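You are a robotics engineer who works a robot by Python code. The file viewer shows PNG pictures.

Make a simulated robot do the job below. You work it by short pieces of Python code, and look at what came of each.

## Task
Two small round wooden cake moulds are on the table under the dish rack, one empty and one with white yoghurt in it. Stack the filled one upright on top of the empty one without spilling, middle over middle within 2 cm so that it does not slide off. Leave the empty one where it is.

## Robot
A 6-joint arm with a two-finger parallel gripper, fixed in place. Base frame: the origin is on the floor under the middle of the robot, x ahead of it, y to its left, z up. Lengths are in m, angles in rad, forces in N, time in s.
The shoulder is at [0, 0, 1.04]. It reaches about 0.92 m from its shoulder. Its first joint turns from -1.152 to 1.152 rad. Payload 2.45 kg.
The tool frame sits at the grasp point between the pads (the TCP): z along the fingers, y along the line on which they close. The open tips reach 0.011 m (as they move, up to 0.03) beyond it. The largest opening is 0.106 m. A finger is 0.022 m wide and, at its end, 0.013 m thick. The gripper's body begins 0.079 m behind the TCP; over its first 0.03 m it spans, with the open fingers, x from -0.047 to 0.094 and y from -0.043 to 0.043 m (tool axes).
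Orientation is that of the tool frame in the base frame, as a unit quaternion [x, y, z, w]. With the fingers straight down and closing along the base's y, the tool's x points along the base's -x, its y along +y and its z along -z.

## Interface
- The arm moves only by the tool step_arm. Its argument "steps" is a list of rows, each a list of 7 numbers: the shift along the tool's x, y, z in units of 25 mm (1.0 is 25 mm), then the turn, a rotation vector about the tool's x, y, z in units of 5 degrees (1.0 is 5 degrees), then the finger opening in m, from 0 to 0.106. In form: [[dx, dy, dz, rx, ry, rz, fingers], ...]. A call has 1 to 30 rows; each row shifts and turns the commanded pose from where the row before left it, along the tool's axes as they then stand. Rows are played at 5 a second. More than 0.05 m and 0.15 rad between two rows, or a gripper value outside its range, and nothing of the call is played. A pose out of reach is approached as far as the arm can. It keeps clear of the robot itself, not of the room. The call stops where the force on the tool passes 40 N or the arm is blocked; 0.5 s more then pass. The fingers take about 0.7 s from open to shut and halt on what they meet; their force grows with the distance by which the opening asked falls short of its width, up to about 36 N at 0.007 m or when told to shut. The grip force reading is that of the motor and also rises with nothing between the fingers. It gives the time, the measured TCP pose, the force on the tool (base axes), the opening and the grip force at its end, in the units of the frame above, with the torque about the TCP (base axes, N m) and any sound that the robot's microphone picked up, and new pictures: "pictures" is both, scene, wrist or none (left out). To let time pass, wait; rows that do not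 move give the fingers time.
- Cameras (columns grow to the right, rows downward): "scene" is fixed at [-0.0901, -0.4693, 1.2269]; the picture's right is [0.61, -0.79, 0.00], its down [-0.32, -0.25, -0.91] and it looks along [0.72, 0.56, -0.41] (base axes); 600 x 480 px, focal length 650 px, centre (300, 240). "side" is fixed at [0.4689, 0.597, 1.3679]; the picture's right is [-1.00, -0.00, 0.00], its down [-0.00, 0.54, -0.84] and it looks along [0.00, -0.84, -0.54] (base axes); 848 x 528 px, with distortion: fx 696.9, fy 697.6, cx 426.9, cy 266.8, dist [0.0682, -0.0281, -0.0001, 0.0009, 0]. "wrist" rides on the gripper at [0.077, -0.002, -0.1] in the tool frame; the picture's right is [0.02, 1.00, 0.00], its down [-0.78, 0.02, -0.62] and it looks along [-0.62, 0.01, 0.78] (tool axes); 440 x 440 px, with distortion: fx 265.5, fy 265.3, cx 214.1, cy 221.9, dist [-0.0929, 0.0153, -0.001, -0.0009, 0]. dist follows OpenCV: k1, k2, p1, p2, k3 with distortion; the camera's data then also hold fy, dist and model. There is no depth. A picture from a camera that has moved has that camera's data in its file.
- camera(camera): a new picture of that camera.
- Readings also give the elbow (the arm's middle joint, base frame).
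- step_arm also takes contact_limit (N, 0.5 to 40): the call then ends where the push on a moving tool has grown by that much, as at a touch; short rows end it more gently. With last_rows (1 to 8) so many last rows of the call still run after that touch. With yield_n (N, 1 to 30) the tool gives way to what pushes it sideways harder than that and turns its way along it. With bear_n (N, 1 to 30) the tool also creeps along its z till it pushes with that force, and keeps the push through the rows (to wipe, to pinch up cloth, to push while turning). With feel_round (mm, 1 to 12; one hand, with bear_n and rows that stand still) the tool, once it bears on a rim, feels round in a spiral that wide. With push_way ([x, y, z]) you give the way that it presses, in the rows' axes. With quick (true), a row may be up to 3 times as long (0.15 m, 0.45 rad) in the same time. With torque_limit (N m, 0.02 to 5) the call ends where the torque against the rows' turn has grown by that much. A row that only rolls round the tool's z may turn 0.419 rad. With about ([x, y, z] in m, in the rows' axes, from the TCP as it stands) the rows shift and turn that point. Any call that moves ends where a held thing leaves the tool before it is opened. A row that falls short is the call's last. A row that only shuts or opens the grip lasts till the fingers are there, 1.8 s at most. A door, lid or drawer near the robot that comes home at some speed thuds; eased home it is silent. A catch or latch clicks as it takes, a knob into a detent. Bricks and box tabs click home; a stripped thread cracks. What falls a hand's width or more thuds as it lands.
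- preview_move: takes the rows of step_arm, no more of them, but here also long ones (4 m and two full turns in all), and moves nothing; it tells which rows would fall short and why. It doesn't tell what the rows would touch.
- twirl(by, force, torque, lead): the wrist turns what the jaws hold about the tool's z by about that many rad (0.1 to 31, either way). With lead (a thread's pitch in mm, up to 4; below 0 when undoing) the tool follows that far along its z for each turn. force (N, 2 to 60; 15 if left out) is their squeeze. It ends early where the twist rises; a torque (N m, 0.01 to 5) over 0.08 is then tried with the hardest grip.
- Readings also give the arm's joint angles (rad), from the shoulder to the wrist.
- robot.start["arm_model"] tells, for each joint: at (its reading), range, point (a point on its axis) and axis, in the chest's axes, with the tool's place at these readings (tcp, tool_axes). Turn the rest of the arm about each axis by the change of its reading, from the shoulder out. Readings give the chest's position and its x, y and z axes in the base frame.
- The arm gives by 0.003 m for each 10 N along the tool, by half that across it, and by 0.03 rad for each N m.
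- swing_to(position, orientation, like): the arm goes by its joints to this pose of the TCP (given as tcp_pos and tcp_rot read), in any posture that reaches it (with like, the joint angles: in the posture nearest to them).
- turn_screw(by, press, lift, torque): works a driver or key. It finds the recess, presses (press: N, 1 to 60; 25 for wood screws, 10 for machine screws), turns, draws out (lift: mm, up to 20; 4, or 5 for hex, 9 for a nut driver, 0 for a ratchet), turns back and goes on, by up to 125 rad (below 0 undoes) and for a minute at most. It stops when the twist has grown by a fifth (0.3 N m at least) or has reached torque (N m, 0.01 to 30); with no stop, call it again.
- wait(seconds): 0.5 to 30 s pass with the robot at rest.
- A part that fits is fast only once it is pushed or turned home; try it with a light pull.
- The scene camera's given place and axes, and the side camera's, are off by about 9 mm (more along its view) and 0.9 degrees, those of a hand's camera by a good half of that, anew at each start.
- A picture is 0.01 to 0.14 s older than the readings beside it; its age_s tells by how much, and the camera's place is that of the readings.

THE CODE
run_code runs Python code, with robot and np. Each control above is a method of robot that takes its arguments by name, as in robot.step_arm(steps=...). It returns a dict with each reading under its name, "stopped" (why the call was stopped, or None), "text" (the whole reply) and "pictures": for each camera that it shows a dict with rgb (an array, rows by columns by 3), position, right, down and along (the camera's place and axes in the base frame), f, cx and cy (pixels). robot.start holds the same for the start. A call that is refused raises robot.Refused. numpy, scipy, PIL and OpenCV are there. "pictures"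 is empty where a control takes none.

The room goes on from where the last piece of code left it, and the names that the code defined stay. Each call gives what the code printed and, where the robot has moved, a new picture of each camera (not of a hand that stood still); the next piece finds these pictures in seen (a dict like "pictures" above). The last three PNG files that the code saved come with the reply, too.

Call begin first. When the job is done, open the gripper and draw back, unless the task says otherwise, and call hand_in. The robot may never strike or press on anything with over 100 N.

Request:
begin()

```text
The code runs in /workdir/runs/start0.
time_s: 0.0
tcp_pos: [0.2832, 0.1601, 0.9877]
tcp_rot: [0.0, 1.0, 0.001, 0.001]
contact_force: [0.7, -0.7, -0.4]
moment: [0.03, 0.02, 0.0]
finger_gap: 0.1062
grasp_force: 0.0
joint angles: [-0.517, -0.093, 0.0, 2.066, 0.0, 1.569, 0.517]
elbow: [-0.027, -0.0125, 1.3484]
chest position: [-0.0002, -0.0002, 1.0398]
chest axes: [[1.0, -0.0002, 0.0], [0.0002, 1.0, 0.0], [0.0, 0.0, 1.0]]
at 0 s; pictures: scene, wrist, side
```

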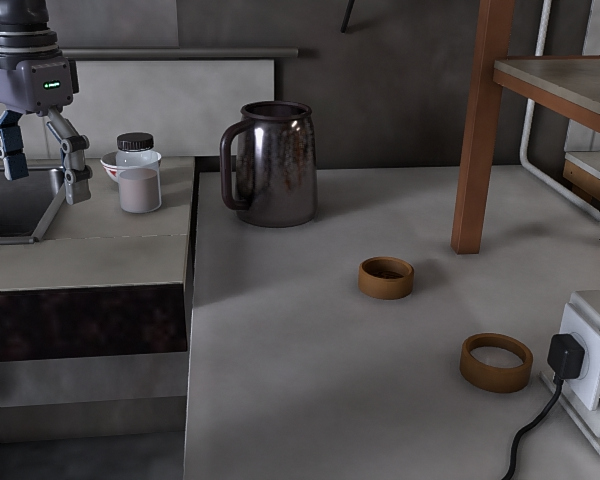

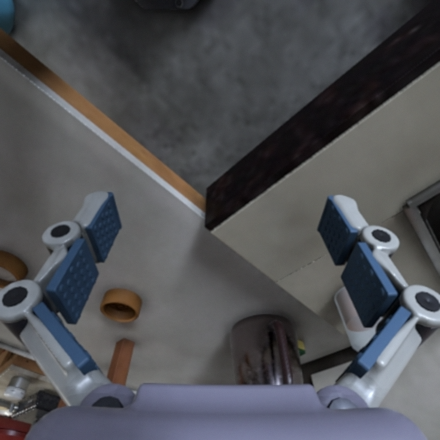

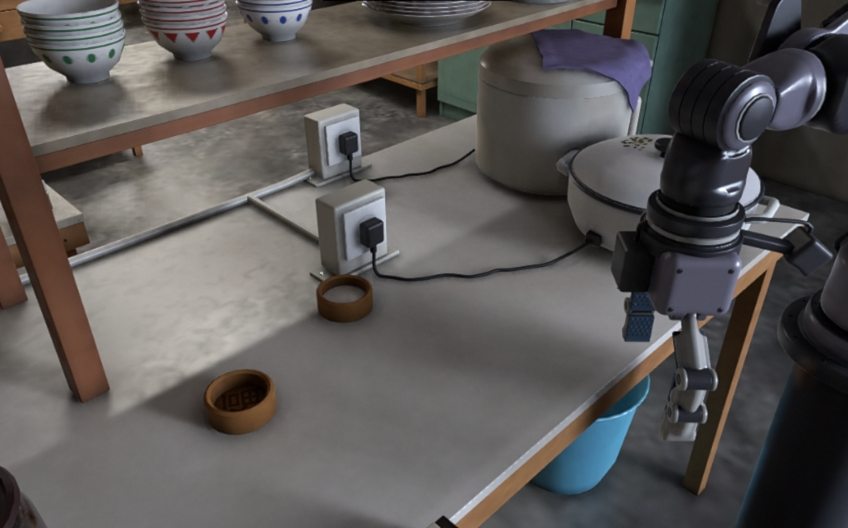

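```python
import numpy as np, cv2
from PIL import Image
s=robot.start
for k,v in s.items():
    if k!='pictures': print(k, v)
for c,p in s['pictures'].items():
    print(c,{k:v for k,v in p.items() if k!='rgb'})
def crop(p,box,sc,name):
    im=Image.fromarray(p['rgb']).crop(box)
    im=im.resize((im.width*sc,im.height*sc),Image.BICUBIC); im.save(name)
crop(s['pictures']['scene'],(340,230,580,420),4,'a.png')
crop(s['pictures']['side'],(180,240,420,450),4,'b.png')
```

```text
stopped None
text time_s: 0.0
tcp_pos: [0.2832, 0.1601, 0.9877]
tcp_rot: [0.0, 1.0, 0.001, 0.001]
contact_force: [0.7, -0.7, -0.4]
moment: [0.03, 0.02, 0.0]
finger_gap: 0.1062
grasp_force: 0.0
joint angles: [-0.517, -0.093, 0.0, 2.066, 0.0, 1.569, 0.517]
elbow: [-0.027, -0.0125, 1.3484]
chest position: [-0.0002, -0.0002, 1.0398]
chest axes: [[1.0, -0.0002, 0.0], [0.0002, 1.0, 0.0], [0.0, 0.0, 1.0]]
time_s 0.0
tcp_pos [0.2832, 0.1601, 0.9877]
tcp_rot [0.0, 1.0, 0.001, 0.001]
contact_force [0.7, -0.7, -0.4]
moment [0.03, 0.02, 0.0]
finger_gap 0.1062
grasp_force 0.0
joint angles [-0.517, -0.093, 0.0, 2.066, 0.0, 1.569, 0.517]
elbow [-0.027, -0.0125, 1.3484]
chest position [-0.0002, -0.0002, 1.0398]
chest axes [[1.0, -0.0002, 0.0], [0.0002, 1.0, 0.0], [0.0, 0.0, 1.0]]
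arm_model {'at': [-0.51574, -0.0925, 0.0, 2.06717, -0.00017, 1.56905, 0.51609], 'range': [[-1.11701, 1.11701], [-0.90757, 1.46608], [0.0, 0.0], [0.48869, 2.9147], [-2.86234, 2.86234], [-2.00713, 2.00713], [-3.00197, 3.00197]], 'point': [[0.0, 0.0, -0.115], [0.0, 0.0, 0.0], [-0.0075, -0.0043, 0.0932], [-0.0251, -0.0142, 0.3107], [0.1952, 0.1107, 0.1735], [0.2822, 0.16, 0.1735], [0.2823, 0.1601, 0.1095]], 'axis': [[0.0, 0.0, -1.0], [0.0, 0.0, 0.0], [0.0, 0.0, 0.0], [0.0, 0.0, 0.0], [0.8699, 0.4932, 0.0], [-0.4932, 0.8699, -0.0002], [0.0017, 0.0007, -1.0]], 'slides': [False, False, False, False, False, False, False], 'tcp': [0.2826, 0.1602, -0.0525], 'tool_axes': [[-1.0, 0.0003, -0.0017], [0.0003, 1.0, 0.0007], [0.0017, 0.0007, -1.0]]}
scene {'position': array([-0.0901, -0.4693,  1.2269]), 'right': array([ 0.6118, -0.791 ,  0.    ]), 'down': array([-0.3208, -0.2481, -0.9141]), 'along': array([ 0.7231,  0.5592, -0.4055]), 'f': 649.9, 'cx': 300.0, 'cy': 240.0, 'age_s': 0.035}
wrist {'position': array([0.2056, 0.1584, 1.087 ]), 'right': array([-2.170e-02,  9.998e-01, -7.000e-04]), 'down': array([0.7818, 0.0174, 0.6232]), 'along': array([ 0.6231,  0.0131, -0.782 ]), 'f': 265.5, 'cx': 214.1, 'cy': 221.9, 'fy': 265.3, 'dist': array([-0.0929,  0.0153, -0.001 , -0.0009,  0.    ]), 'model': 'radial', 'age_s': 0.024}
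side {'position': array([0.4689, 0.597 , 1.3679]), 'right': array([-1.   , -0.001,  0.   ]), 'down': array([-5.000e-04,  5.396e-01, -8.419e-01]), 'along': array([ 8.000e-04, -8.419e-01, -5.396e-01]), 'f': 696.9, 'cx': 426.9, 'cy': 266.8, 'fy': 697.6, 'dist': array([ 0.0682, -0.0281, -0.0001,  0.0009,  0.    ]), 'model': 'radial', 'age_s': 0.051}
at 0 s; pictures: a.png, b.png
```

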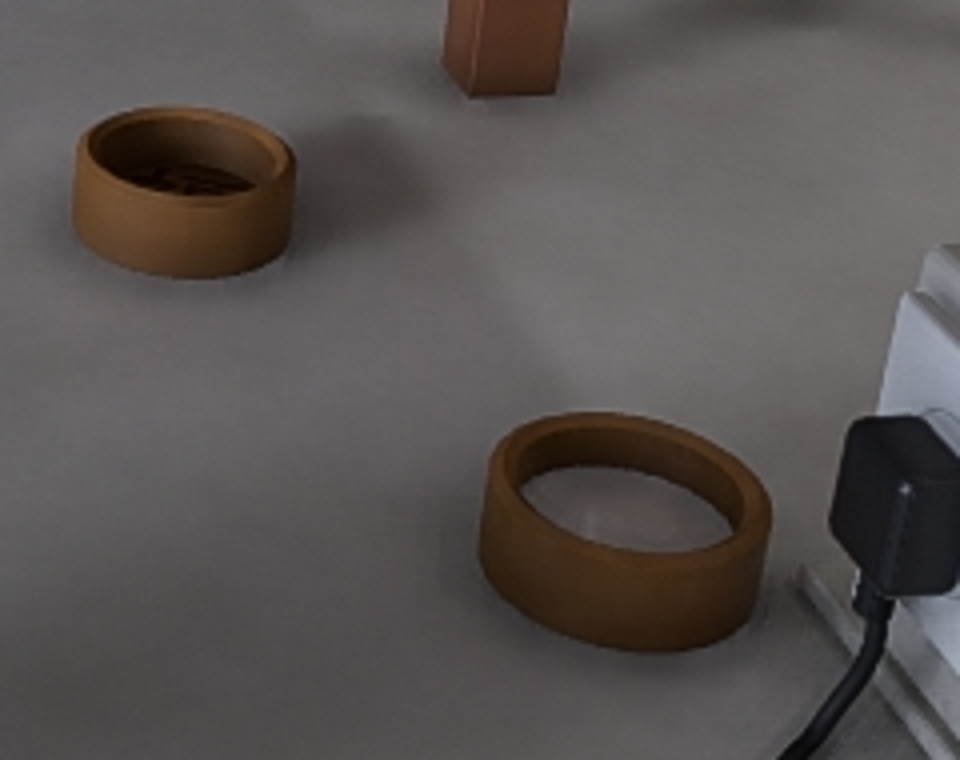

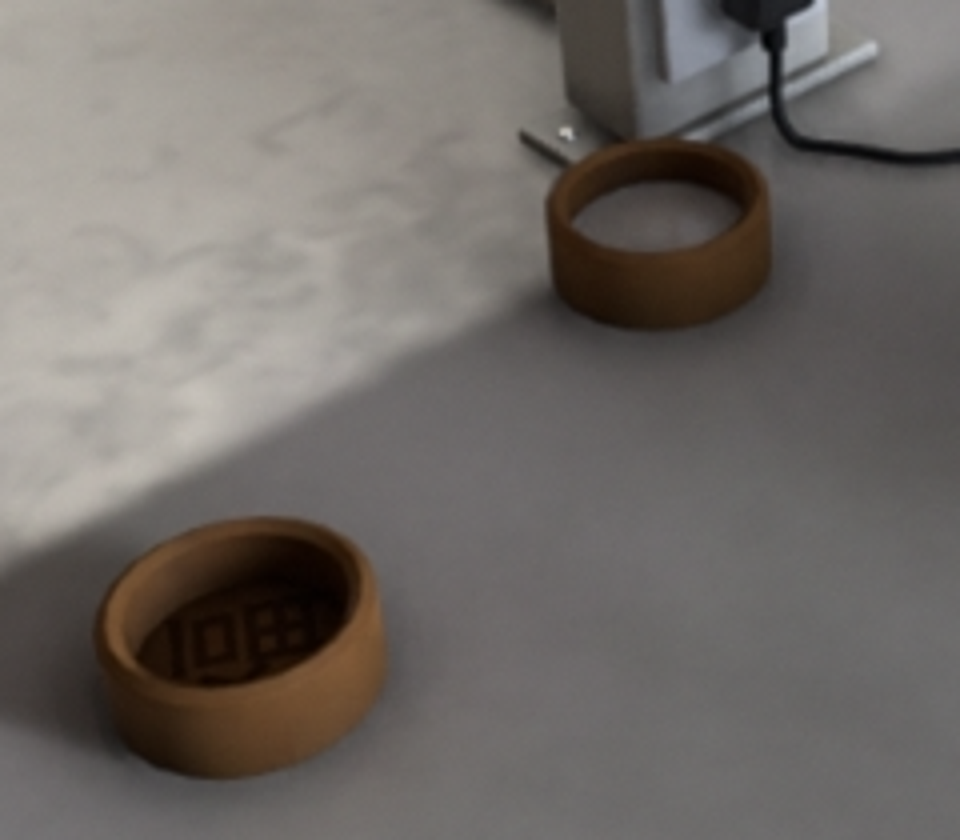

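```python
from scipy.spatial.transform import Rotation as Rot
from scipy.optimize import least_squares
P0=s['pictures']
def K_of(p):
    return np.array([[p['f'],0,p['cx']],[0,p.get('fy',p['f']),p['cy']],[0,0,1.]]), np.array(p.get('dist',np.zeros(5)),float)
def R_of(p): return np.stack([p['right'],p['down'],p['along']],0)
def ray(p,uv):
    K,d=K_of(p)
    x=cv2.undistortPoints(np.array([[uv]],float),K,d)[0,0]
    v=R_of(p).T@np.array([x[0],x[1],1.]); return np.array(p['position']),v/np.linalg.norm(v)
def proj(p,X):
    K,d=K_of(p); X=np.atleast_2d(X).astype(float)
    Xc=(R_of(p)@(X-p['position']).T).T
    return cv2.projectPoints(Xc,np.zeros(3),np.zeros(3),K,d)[0][:,0]
def tri(obs):
    A=np.zeros((3,3));b=np.zeros(3);rs=[]
    for p,uv in obs:
        o,v=ray(p,uv);M=np.eye(3)-np.outer(v,v);A+=M;b+=M@o;rs.append((o,M))
    X=np.linalg.solve(A,b)
    return X,[float(np.linalg.norm(M@(X-o))) for o,M in rs]
def onz(p,uv,z):
    o,v=ray(p,uv); return o+v*(z-o[2])/v[2]
sc,sd,wr=P0['scene'],P0['side'],P0['wrist']
print('empty top',tri([(sc,(386.5,268)),(sd,(239.5,391.5))]))
print('empty top+wr',tri([(sc,(386.5,268)),(sd,(239.5,391.5)),(wr,(120,302))]))
print('filled top',tri([(sc,(497.5,351.5)),(sd,(344.5,290))]))
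print('leg foot corner', tri([(sc,(457.5,254)),(sd,(83,402))]), tri([(sc,(479,253.5)),(sd,(108,390))]),tri([(sc,(457.5,254)),(sd,(108,390))]))
crop(sc,(400,0,600,270),4,'a.png')
crop(sd,(0,0,424,420),2,'b.png')
crop(wr,(0,220,220,440),4,'c.png')
```

```text
empty top (array([ 0.69397804, -0.03057855,  0.78682852]), [0.001057382465656937, 0.0010573824656568156])
empty top+wr (array([ 0.69101596, -0.03125261,  0.77797028]), [0.008437844400230408, 0.008610040775113466, 0.016012960089122244])
filled top (array([ 0.59002562, -0.25067084,  0.78161741]), [0.0023502348139136865, 0.002350234813913826])
leg foot corner (array([ 0.89905784, -0.05694468,  0.74389533]), [0.0034451746903047, 0.0034451746903047162]) (array([ 0.88849934, -0.09154264,  0.74713875]), [0.010240246523849784, 0.010240246523849715]) (array([ 0.87073811, -0.06767898,  0.75586873]), [0.0015349340981235474, 0.0015349340981235882])
at 0 s; pictures: a.png, b.png, c.png
```

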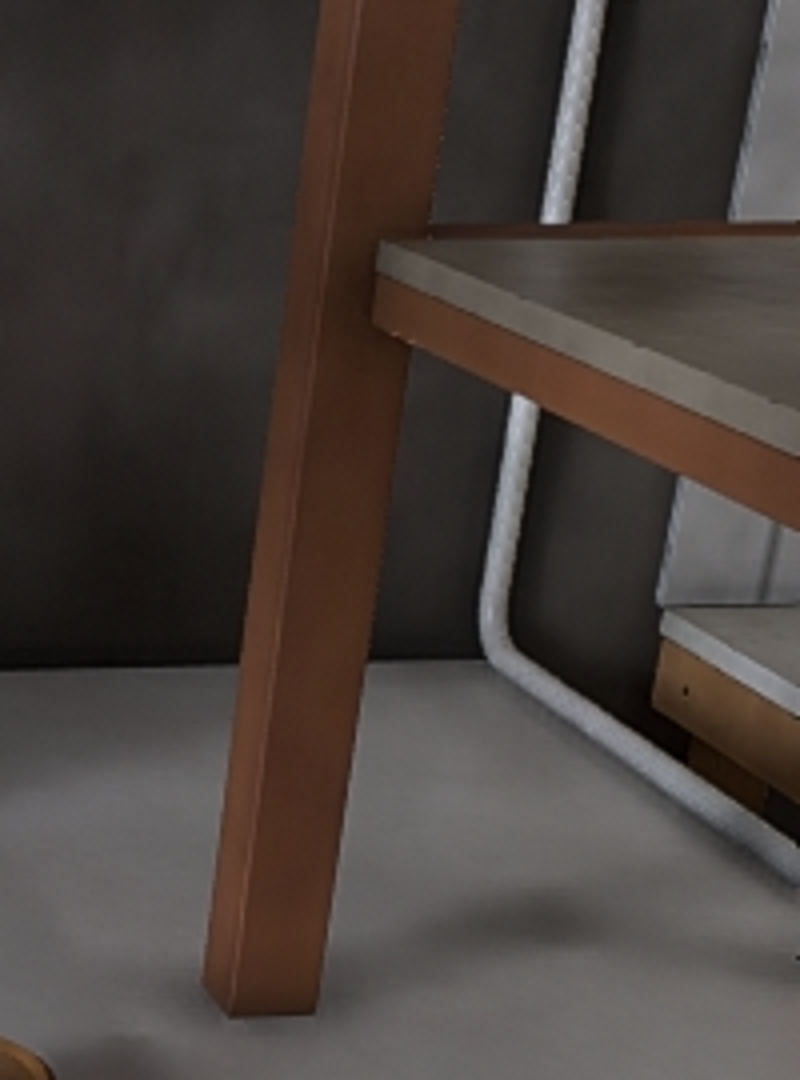

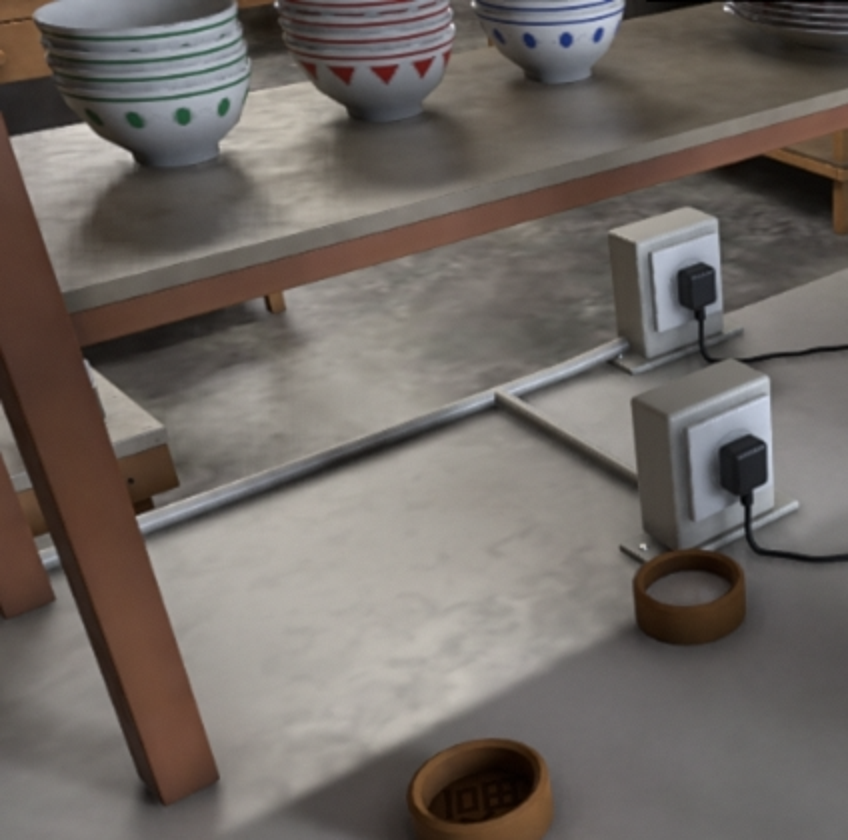

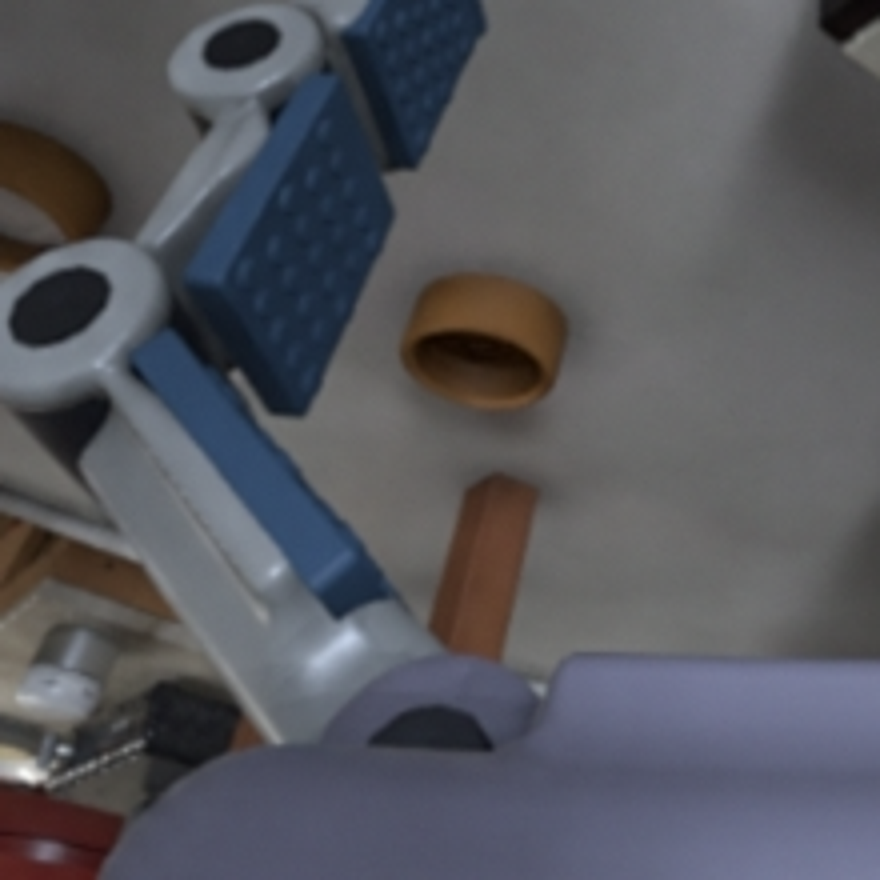

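```python
a=tri([(sc,(495,60)),(sd,(32,147))]);print('shelf top corner',a)
b=tri([(sc,(494,81)),(sd,(40,172))]);print('shelf bottom corner',b)
zt=a[0][2];zb=b[0][2]
for uv in [(32,147),(200,104),(424,45),(590,2)]: print('side top edge',onz(sd,uv,zt))
for uv in [(40,172),(200,129),(424,63),(610,10)]: print('side bottom edge',onz(sd,uv,zb))
for uv in [(495,60),(600,100)]: print('scene top edge',onz(sc,uv,zt))
for uv in [(494,81),(600,132)]: print('scene bottom edge',onz(sc,uv,zb))
zT=0.752
print('table edge', [onz(sd,uv,zT).round(3) for uv in [(455,518),(600,390),(790,222)]])
print('table edge sc', [onz(sc,uv,zT).round(3) for uv in [(184,479),(199,172),(520,165)]])
print('box base', [onz(sd,uv,zT).round(3) for uv in [(311,275),(338,277),(399,253),(386,255),(321,268)]])
print('box base sc', [onz(sc,uv,zT).round(3) for uv in [(540,372),(600,450)]])
print('plug',tri([(sc,(566,355)),(sd,(372,232))]))
print('box corner',tri([(sc,(567,303)),(sd,(333,209))]),tri([(sc,(574,291)),(sd,(333,209))]))
print('cord',[onz(sd,uv,zT).round(3) for uv in [(378,277),(420,279),(470,277),(550,262),(590,240)]])
print('cord sc',[onz(sc,uv,zT).round(3) for uv in [(545,415),(515,440),(505,479)]])
print('jug',[onz(sc,uv,zT).round(3) for uv in [(278,226),(240,215),(316,215)]])
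print('pot',[onz(sd,uv,zT).round(3) for uv in [(600,250),(575,225)]])
print('counter', tri([(sc,(186,283)),(wr,(211,231))]), tri([(sc,(186,283)),(sd,(443,518))]))
```

```text
shelf top corner (array([ 0.87889643, -0.0885712 ,  1.07708441]), [0.0015905726857708413, 0.0015905726857706342])
shelf bottom corner (array([ 0.88047475, -0.09060375,  1.04694669]), [0.000626535772647406, 0.0006265357726469758])
side top edge [ 0.87642341 -0.08467668  1.07708441]
side top edge [ 0.74166246 -0.21757074  1.07708441]
side top edge [ 0.47440566 -0.47872229  1.07708441]
side top edge [ 0.17040334 -0.75869795  1.07708441]
side bottom edge [ 0.87956215 -0.0891991   1.04694669]
side bottom edge [ 0.74625876 -0.21431544  1.04694669]
side bottom edge [ 0.47451233 -0.48943107  1.04694669]
side bottom edge [ 0.11426252 -0.82900385  1.04694669]
scene top edge [ 0.88901433 -0.08515742  1.07708441]
scene top edge [ 0.68173583 -0.29152656  1.07708441]
scene bottom edge [ 0.88377841 -0.08955025  1.04694669]
scene bottom edge [ 0.66124924 -0.30233208  1.04694669]
table edge [array([0.44 , 0.121, 0.752]), array([ 0.248, -0.073,  0.752]), array([-0.178, -0.513,  0.752])]
table edge sc [array([ 0.227, -0.079,  0.752]), array([0.924, 0.616, 0.752]), array([1.441, 0.037, 0.752])]
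box base [array([ 0.656, -0.339,  0.752]), array([ 0.612, -0.334,  0.752]), array([ 0.517, -0.407,  0.752]), array([ 0.539, -0.401,  0.752]), array([ 0.643, -0.36 ,  0.752])]
box base sc [array([ 0.62 , -0.295,  0.752]), array([ 0.521, -0.392,  0.752])]
plug (array([ 0.5532149 , -0.33599495,  0.83128433]), [0.002255524987462753, 0.0022555249874626456])
box corner (array([ 0.60461485, -0.31885197,  0.87303746]), [0.009486941119172476, 0.00948694111917235]) (array([ 0.60812742, -0.31947946,  0.8801996 ]), [0.0018249308381615924, 0.0018249308381612546])
cord [array([ 0.548, -0.334,  0.752]), array([ 0.481, -0.328,  0.752]), array([ 0.401, -0.334,  0.752]), array([ 0.267, -0.379,  0.752]), array([ 0.187, -0.45 ,  0.752])]
cord sc [array([ 0.542, -0.328,  0.752]), array([ 0.482, -0.316,  0.752]), array([ 0.421, -0.329,  0.752])]
jug [array([0.783, 0.259, 0.752]), array([0.781, 0.354, 0.752]), array([0.872, 0.235, 0.752])]
pot [array([ 0.177, -0.417,  0.752]), array([ 0.203, -0.503,  0.752])]
counter (array([0.45616092, 0.15878987, 0.79658378]), [0.0017986269452294928, 0.0017986269452296428]) (array([0.45470614, 0.15664533, 0.79890638]), [0.0010263882335415139, 0.0010263882335414549])
at 0 s; pictures: none, as the robot has not moved
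```

```python
state={'r':s}
def pose():
    r=state['r']; return np.array(r['tcp_pos'],float),Rot.from_quat(r['tcp_rot'])
def Rdown(yaw_deg,pitch_deg=0):
    # yaw about base z from the start orientation; pitch about tool y
    return Rot.from_euler('z',yaw_deg,degrees=True)*Rot.from_quat([0,1,0,0])*Rot.from_euler('y',pitch_deg,degrees=True)
def rows_to(p1,R1,grip,step=0.02,astep=0.08,p0=None,R0=None,smooth=False,n=None):
    if p0 is None: p0,R0=pose()
    p1=np.array(p1,float)
    rv=(R0.inv()*R1).as_rotvec()
    k=1.5 if smooth else 1
    if n is None: n=max(1,int(np.ceil(k*max(np.linalg.norm(p1-p0)/step,np.linalg.norm(rv)/astep))))
    ts=np.linspace(0,1,n+1)
    if smooth: ts=ts*ts*(3-2*ts)
    rows=[]
    for a,b in zip(ts[:-1],ts[1:]):
        Ra=R0*Rot.from_rotvec(rv*a)
        d=Ra.inv().apply((p1-p0)*(b-a))/0.025
        rows.append([*map(float,d),*map(float,rv*(b-a)/np.radians(5)),float(grip)])
    return rows
def show(r):
    print({k:r.get(k) for k in ['time_s','tcp_pos','tcp_rot','contact_force','moment','finger_gap','grasp_force','joint angles','stopped']})
    for l in r['text'].split('\n'):
        if 'sound' in l or 'heard' in l: print(l)
def go(p1,R1,grip,step=0.02,astep=0.08,smooth=False,n=None,**kw):
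    rows=rows_to(p1,R1,grip,step,astep,smooth=smooth,n=n)
    assert len(rows)<=30,len(rows)
    r=robot.step_arm(steps=rows,**kw); state['r']=r; show(r); return r
views=[]
def snap():
    p=robot.camera(camera='wrist')['pictures']['wrist']; views.append((p,pose())); return p
rows=rows_to([0.58,-0.03,0.92],Rdown(-90),0.106)
print(len(rows)); print(robot.preview_move(steps=rows)['text'])
r=go([0.58,-0.03,0.92],Rdown(-90),0.106)
print(r['text'])
p=snap()
```

```text
20
every row is in reach
{'time_s': 4.4, 'tcp_pos': [0.5791, -0.0296, 0.9198], 'tcp_rot': [0.708, 0.706, -0.001, -0.001], 'contact_force': [-0.1, -0.2, 0.4], 'moment': [0.02, -0.05, -0.02], 'finger_gap': 0.1062, 'grasp_force': 0.1, 'joint angles': [0.051, 0.77, 0.0, 1.986, 0.0, 1.574, 1.524], 'stopped': None}
time_s: 4.4
tcp_pos: [0.5791, -0.0296, 0.9198]
tcp_rot: [0.708, 0.706, -0.001, -0.001]
contact_force: [-0.1, -0.2, 0.4]
moment: [0.02, -0.05, -0.02]
finger_gap: 0.1062
grasp_force: 0.1
joint angles: [0.051, 0.77, 0.0, 1.986, 0.0, 1.574, 1.524]
elbow: [0.2168, -0.0115, 1.2638]
joints allow a turn about the tool's z of: [1.396, -4.538]
chest position: [-0.0002, -0.0002, 1.0398]
chest axes: [[1.0, 0.0, 0.0], [0.0, 1.0, 0.0], [0.0, 0.0, 1.0]]
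at 4 s; pictures: scene, wrist, side
```

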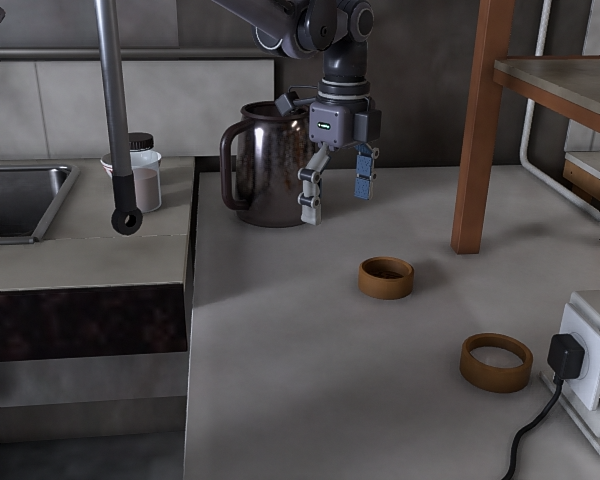

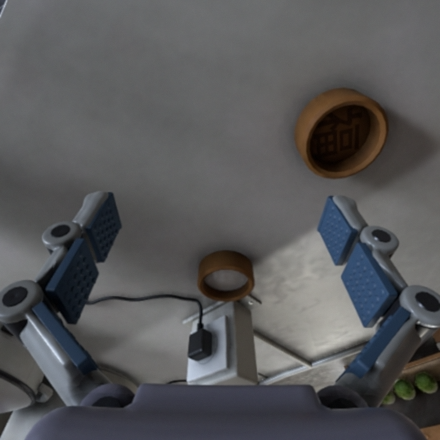

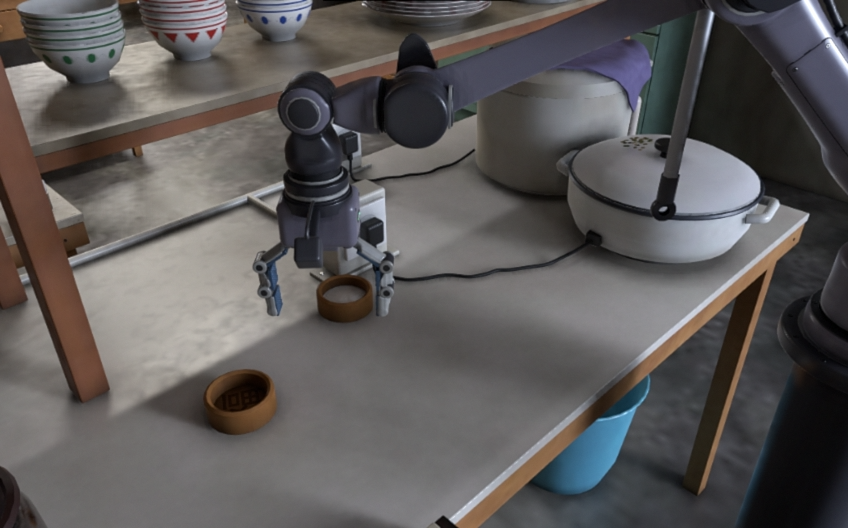

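```python
sc1,sd1=seen['scene'],seen['side']
print('rod end',tri([(sc1,(126,220)),(sd1,(664,208))]))
crop(sc1,(250,0,410,240),4,'a.png')
crop(P0['side'],(590,40,848,460),2,'b.png')
r=go([0.69,-0.03,0.87],Rdown(-90),0.106); snap()
Image.fromarray(views[-1][0]['rgb']).resize((880,880),Image.BICUBIC).save('c.png')
```

```text
rod end (array([ 0.22022505, -0.05009411,  1.02392847]), [0.003297058296536536, 0.0032970582965365985])
{'time_s': 6.2, 'tcp_pos': [0.69, -0.0297, 0.8706], 'tcp_rot': [0.707, 0.707, -0.001, -0.002], 'contact_force': [0.9, 0.4, -1.3], 'moment': [0.0, 0.0, 0.01], 'finger_gap': 0.1062, 'grasp_force': 0.1, 'joint angles': [0.044, 1.342, 0.0, 1.621, -0.002, 1.574, 1.527], 'stopped': None}
at 6 s; pictures: scene, wrist, side, a.png, b.png, c.png
```

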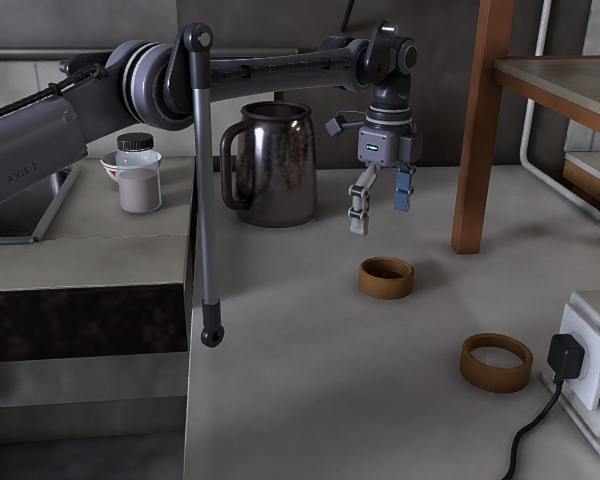

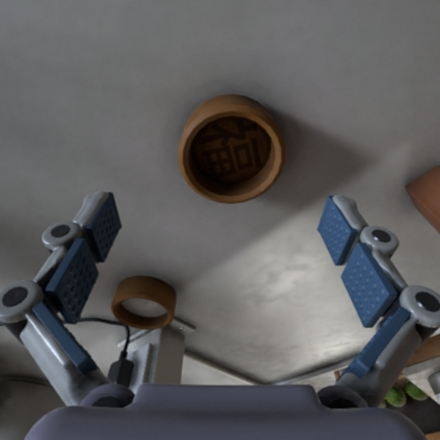

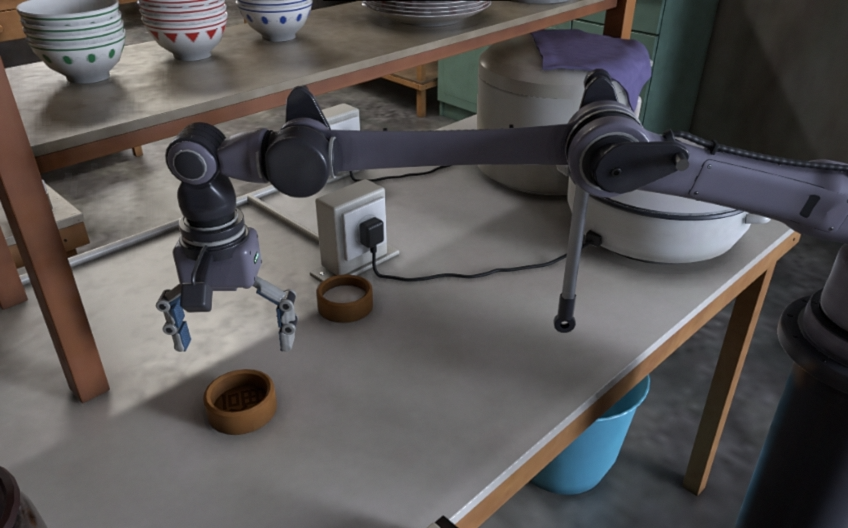

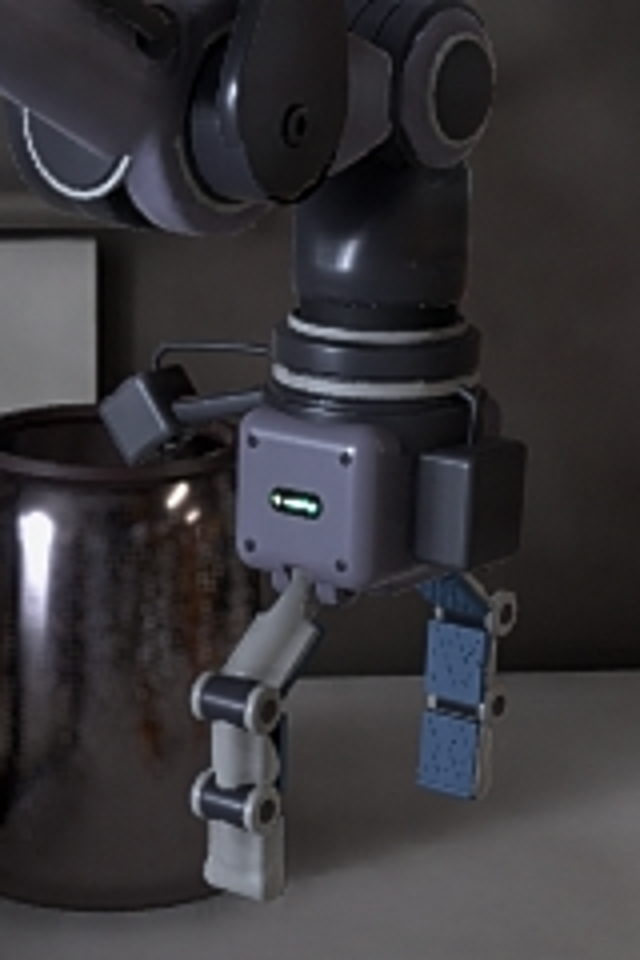

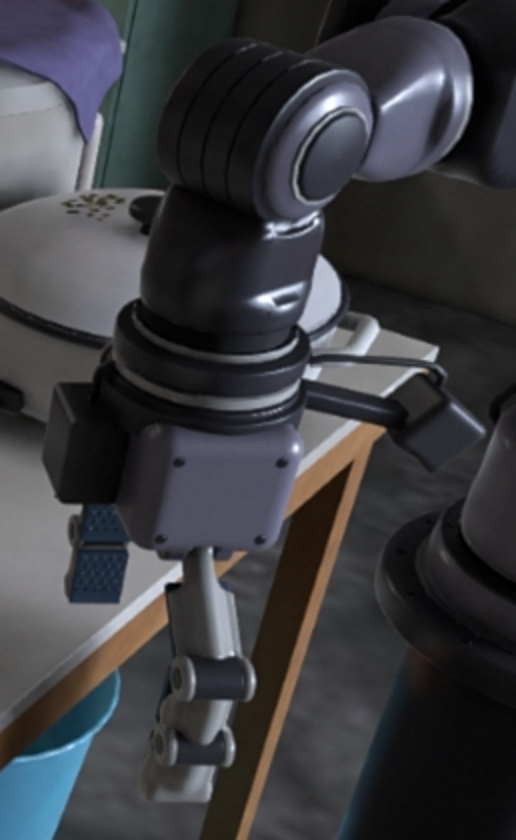

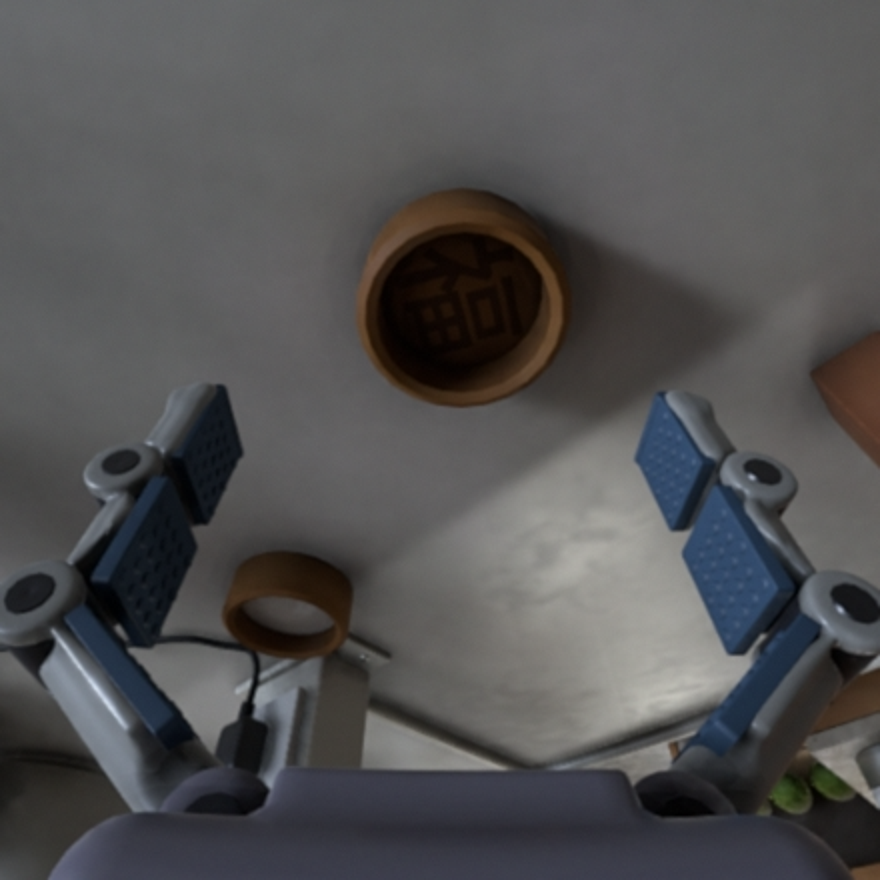

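```python
sc2,sd2=seen['scene'],seen['side']
print('rod end',tri([(sc2,(212,336)),(sd2,(565,322))]), state['r']['elbow'])
r=go([0.62,-0.08,0.85],Rdown(-90),0.106); snap()
r=go([0.58,-0.16,0.86],Rdown(-90),0.106); snap()
Image.fromarray(views[-2][0]['rgb']).resize((880,880),Image.BICUBIC).save('a.png')
Image.fromarray(views[-1][0]['rgb']).resize((880,880),Image.BICUBIC).save('b.png')
```

```text
rod end (array([ 0.3048993 , -0.05496287,  0.87102191]), [0.003891159461935833, 0.003891159461935903]) [0.3049, -0.0127, 1.1095]
{'time_s': 7.7, 'tcp_pos': [0.6203, -0.0813, 0.8489], 'tcp_rot': [0.707, 0.707, 0.001, 0.001], 'contact_force': [0.3, -0.1, 0.8], 'moment': [0.02, -0.02, 0.01], 'finger_gap': 0.1062, 'grasp_force': 0.0, 'joint angles': [0.133, 1.023, 0.0, 2.03, 0.0, 1.567, 1.44], 'stopped': None}
{'time_s': 9.0, 'tcp_pos': [0.5808, -0.1579, 0.8598], 'tcp_rot': [0.707, 0.707, 0.002, 0.0], 'contact_force': [0.7, 0.0, 0.7], 'moment': [-0.02, 0.02, 0.02], 'finger_gap': 0.1062, 'grasp_force': 0.1, 'joint angles': [0.267, 0.93, 0.0, 2.08, 0.002, 1.567, 1.302], 'stopped': None}
at 9 s; pictures: scene, wrist, side, a.png, b.png
```

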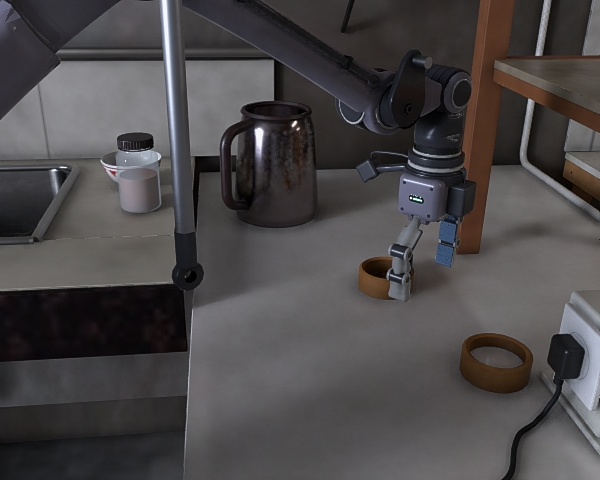

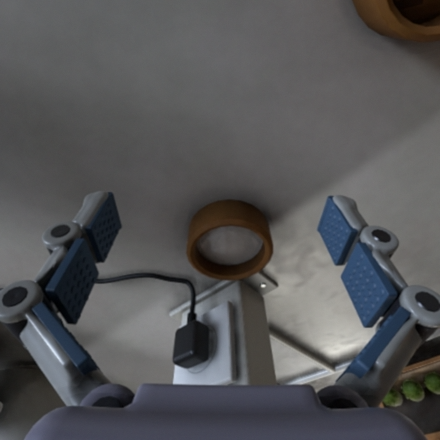

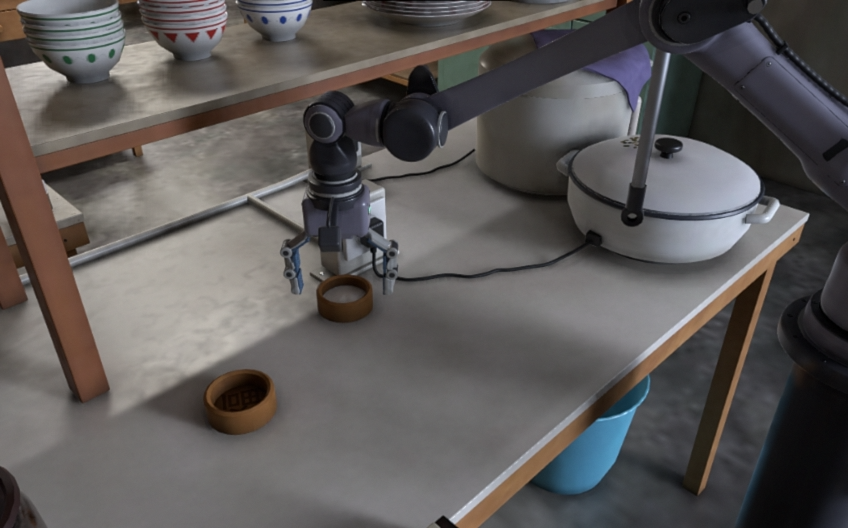

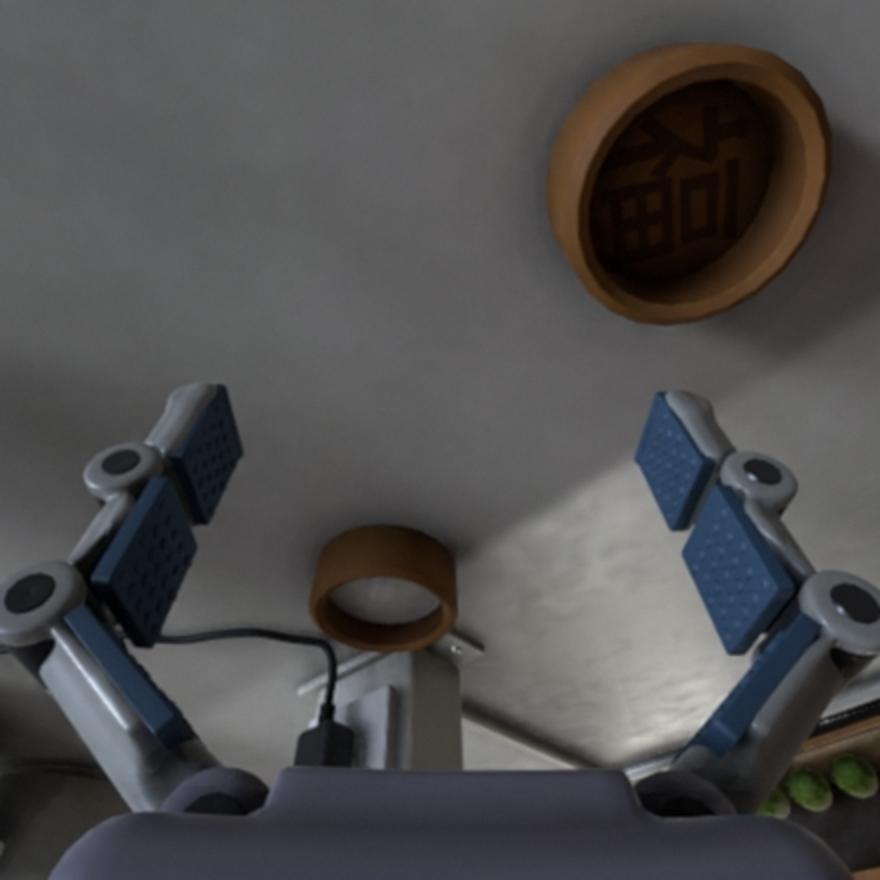

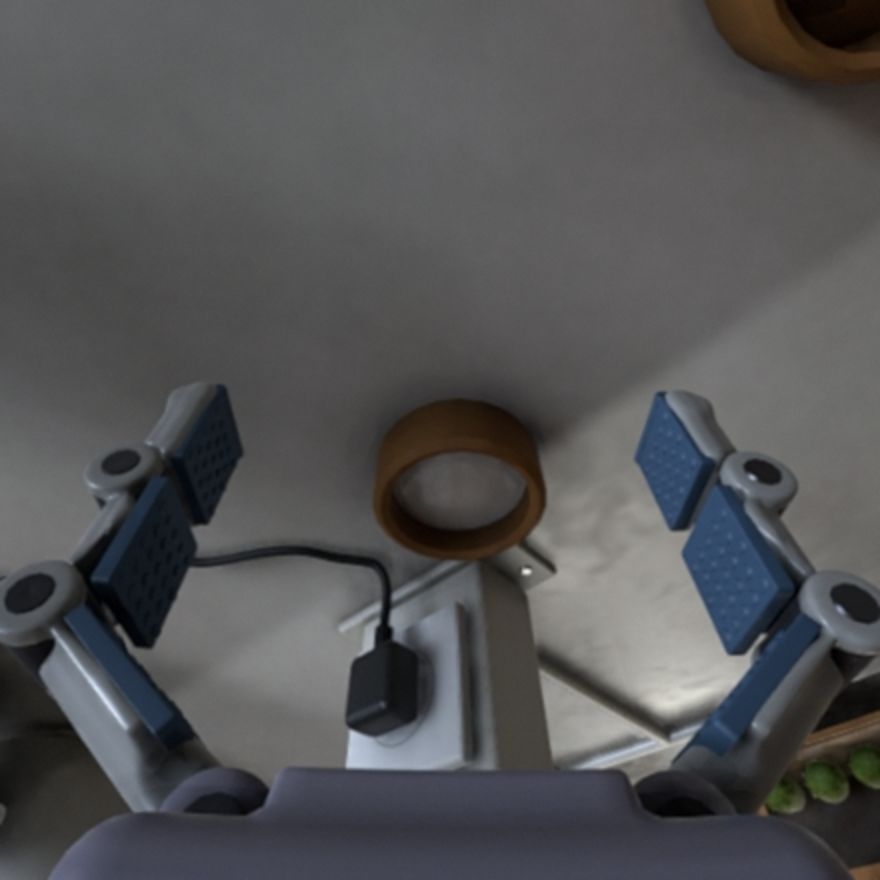

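```python
r=go([0.64,-0.04,0.88],Rdown(-10),0.106); snap()
Image.fromarray(views[-1][0]['rgb']).save('a.png')
r=go([0.64,-0.04,0.87],Rdown(-150),0.106,astep=0.1); snap()
Image.fromarray(views[-1][0]['rgb']).save('b.png')
r=go([0.57,-0.20,0.87],Rdown(-70),0.106); snap()
```

```text
{'time_s': 13.0, 'tcp_pos': [0.6405, -0.0405, 0.8806], 'tcp_rot': [0.085, 0.996, 0.0, 0.001], 'contact_force': [0.0, -0.3, 0.6], 'moment': [0.01, -0.01, 0.01], 'finger_gap': 0.1062, 'grasp_force': 0.1, 'joint angles': [0.063, 1.033, 0.0, 1.901, 0.0, 1.569, 0.108], 'stopped': None}
{'time_s': 18.4, 'tcp_pos': [0.6391, -0.042, 0.8691], 'tcp_rot': [0.967, 0.255, -0.004, 0.003], 'contact_force': [-0.9, 0.7, 0.7], 'moment': [0.0, 0.0, 0.0], 'finger_gap': 0.1062, 'grasp_force': 0.0, 'joint angles': [0.063, 1.054, 0.0, 1.922, -0.007, 1.576, 2.562], 'stopped': None}
{'time_s': 22.3, 'tcp_pos': [0.5705, -0.2002, 0.8704], 'tcp_rot': [0.57, 0.822, 0.004, 0.002], 'contact_force': [0.4, -0.5, -0.1], 'moment': [-0.03, 0.02, 0.01], 'finger_gap': 0.1062, 'grasp_force': 0.1, 'joint angles': [0.339, 0.918, 0.0, 2.053, 0.005, 1.564, 0.873], 'stopped': None}
at 22 s; pictures: scene, wrist, side, a.png, b.png
```

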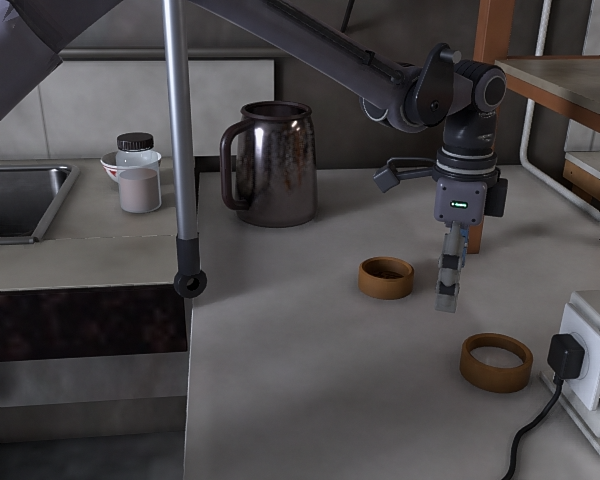

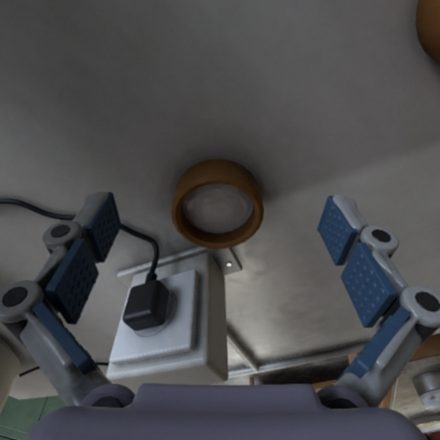

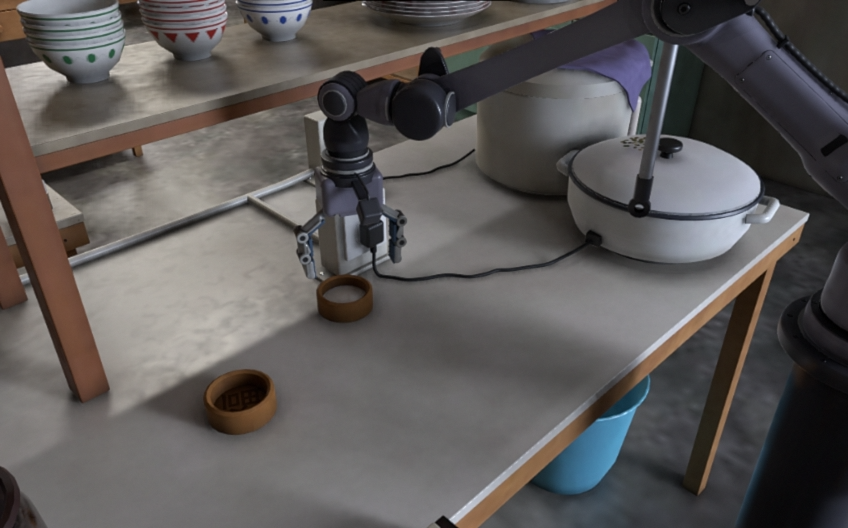

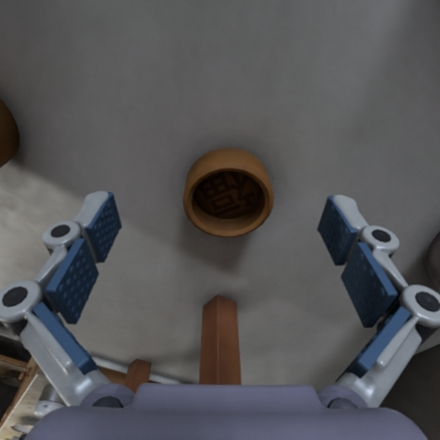

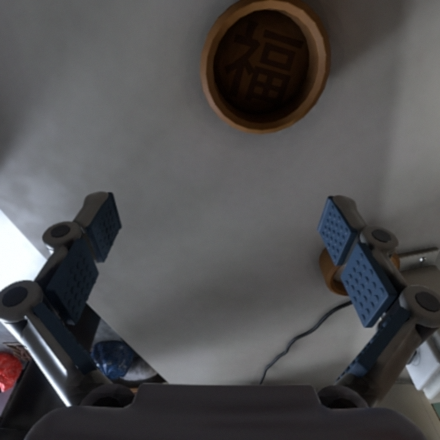

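```python
def contour_near(p,uv,up=4,thr=None):
    im=cv2.resize(p['rgb'].astype(np.float32),None,fx=up,fy=up,interpolation=cv2.INTER_CUBIC)
    im=cv2.GaussianBlur(im,(0,0),1.5)
    m=(im[...,0]-im[...,2])/(im[...,0]+im[...,2]+6)
    mask=(m>(thr or 0.22)).astype(np.uint8)
    cs,_=cv2.findContours(mask,cv2.RETR_EXTERNAL,cv2.CHAIN_APPROX_NONE)
    best=None
    for c in cs:
        if cv2.contourArea(c)<200*up*up: continue
        d=cv2.pointPolygonTest(c,(float(uv[0]*up),float(uv[1]*up)),True)
        if best is None or d>best[0]: best=(d,c)
    c=best[1][:,0].astype(float)
    c=(c+0.5)/up-0.5
    H,W=p['rgb'].shape[:2]
    c=c[(c[:,0]>2)&(c[:,0]<W-3)&(c[:,1]>2)&(c[:,1]<H-3)]
    return c[::max(1,len(c)//60)]
E0=np.array([0.694,-0.031,0.775]);F0=np.array([0.59,-0.25,0.775])
obs=[]  # (kind,p,pose,which,pts)
for kind,p in [('sc',sc),('sd',sd)]:
    for w,X in enumerate([E0,F0]): obs.append((kind,p,None,w,contour_near(p,proj(p,X)[0])))
use={0:[0,1],1:[0,1],2:[0,1],3:[1],4:[0],5:[0],6:[1]}
for i,ws in use.items():
    p,ps=views[i]
    for w in ws: obs.append(('wr',p,ps,w,contour_near(p,proj(p,[E0,F0][w])[0])))
def adj(p,kind,ps,x):
    d={'wr':x[0:6],'sc':x[6:12],'sd':x[12:18]}[kind]
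    q=dict(p); R=R_of(p)
    q['position']=np.array(p['position'])+R.T@d[:3]
    R2=Rot.from_rotvec(d[3:]).as_matrix()@R
    q['right'],q['down'],q['along']=R2
    return q
th=np.linspace(0,2*np.pi,72,endpoint=False)
def cyl(c,rad,z0,z1):
    ring=np.stack([c[0]+rad*np.cos(th),c[1]+rad*np.sin(th)],1)
    return np.vstack([np.c_[ring,np.full(len(th),z0)],np.c_[ring,np.full(len(th),z1)]])
from scipy.spatial import ConvexHull
def sdist(q,X,pts):
    h=ConvexHull(proj(q,X)); return (pts@h.equations[:,:2].T+h.equations[:,2]).max(1)
def model(x,w):
    g=x[18:]
    return cyl(g[0:2],g[4],g[6],g[6]+g[7]) if w==0 else cyl(g[2:4],g[5],g[6],g[6]+g[8])
pri=np.r_[[0.004]*3,[0.006]*3,[0.007]*3,[0.01]*3,[0.007]*3,[0.01]*3]
def res(x):
    out=[]
    for kind,p,ps,w,pts in obs:
        out.append((sdist(adj(p,kind,ps,x),model(x,w),pts)-x[27])/2.0)
    out.append(x[:18]/pri); out.append([x[27]/0.5])
    return np.concatenate(out)
x0=np.r_[np.zeros(18),0.694,-0.031,0.59,-0.25,0.035,0.035,0.752,0.03,0.03,0]
sol=least_squares(res,x0,loss='soft_l1',x_scale=np.r_[pri,[0.003]*9,0.5])
xs=sol.x
np.set_printoptions(precision=4,suppress=True)
print(xs[:6],xs[6:12],xs[12:18],xs[18:],sep='\n')
print('sd',np.sqrt(np.diag(np.linalg.inv(sol.jac.T@sol.jac)))[18:])
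tiles=[]
for kind,p,ps,w,pts in obs:
    q=adj(p,kind,ps,xs); e=sdist(q,model(xs,w),pts); print(kind,w,e.mean().round(2),e.std().round(2))
    uv=proj(q,model(xs,w)); c=uv.mean(0); h=max(np.ptp(uv,axis=0))*0.6
    sca=150/h; M=np.array([[sca,0,150-sca*c[0]],[0,sca,150-sca*c[1]]])
    t=cv2.warpAffine(p['rgb'],M,(300,300),flags=cv2.INTER_CUBIC)
    for u in uv: cv2.circle(t,tuple(int(round(v)) for v in M@np.r_[u,1]),1,(0,255,0),-1)
    for u in pts: cv2.circle(t,tuple(int(round(v)) for v in M@np.r_[u,1]),1,(255,0,0),-1)
    tiles.append(t)
while len(tiles)%4: tiles.append(np.zeros_like(t))
Image.fromarray(np.vstack([np.hstack(tiles[i:i+4]) for i in range(0,len(tiles),4)])).save('a.png')
```

```text
[-0.0023 -0.0044 -0.0016  0.0081  0.0087 -0.0078]
[ 0.0065 -0.0018  0.0045  0.0108 -0.0063  0.0115]
[-0.0011 -0.0001 -0.004   0.0012 -0.0014 -0.002 ]
[ 0.7007 -0.0405  0.5937 -0.26    0.0417  0.0412  0.7477  0.0297  0.0297
 -0.308 ]
sd [0.0003 0.0002 0.0004 0.0005 0.0003 0.0004 0.0044 0.0009 0.0007 0.3121]
sc 0 -0.41 0.18
sc 1 -0.2 0.18
sd 0 -0.37 0.27
sd 1 -0.29 0.47
wr 0 -0.27 0.42
wr 1 -0.44 0.56
wr 0 -0.13 0.56
wr 1 -0.29 0.38
wr 0 -0.1 0.55
wr 1 -0.25 0.55
wr 1 -0.43 0.5
wr 0 -0.46 0.48
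wr 0 -0.67 1.15
wr 1 -0.21 0.3
at 22 s; pictures: a.png
```

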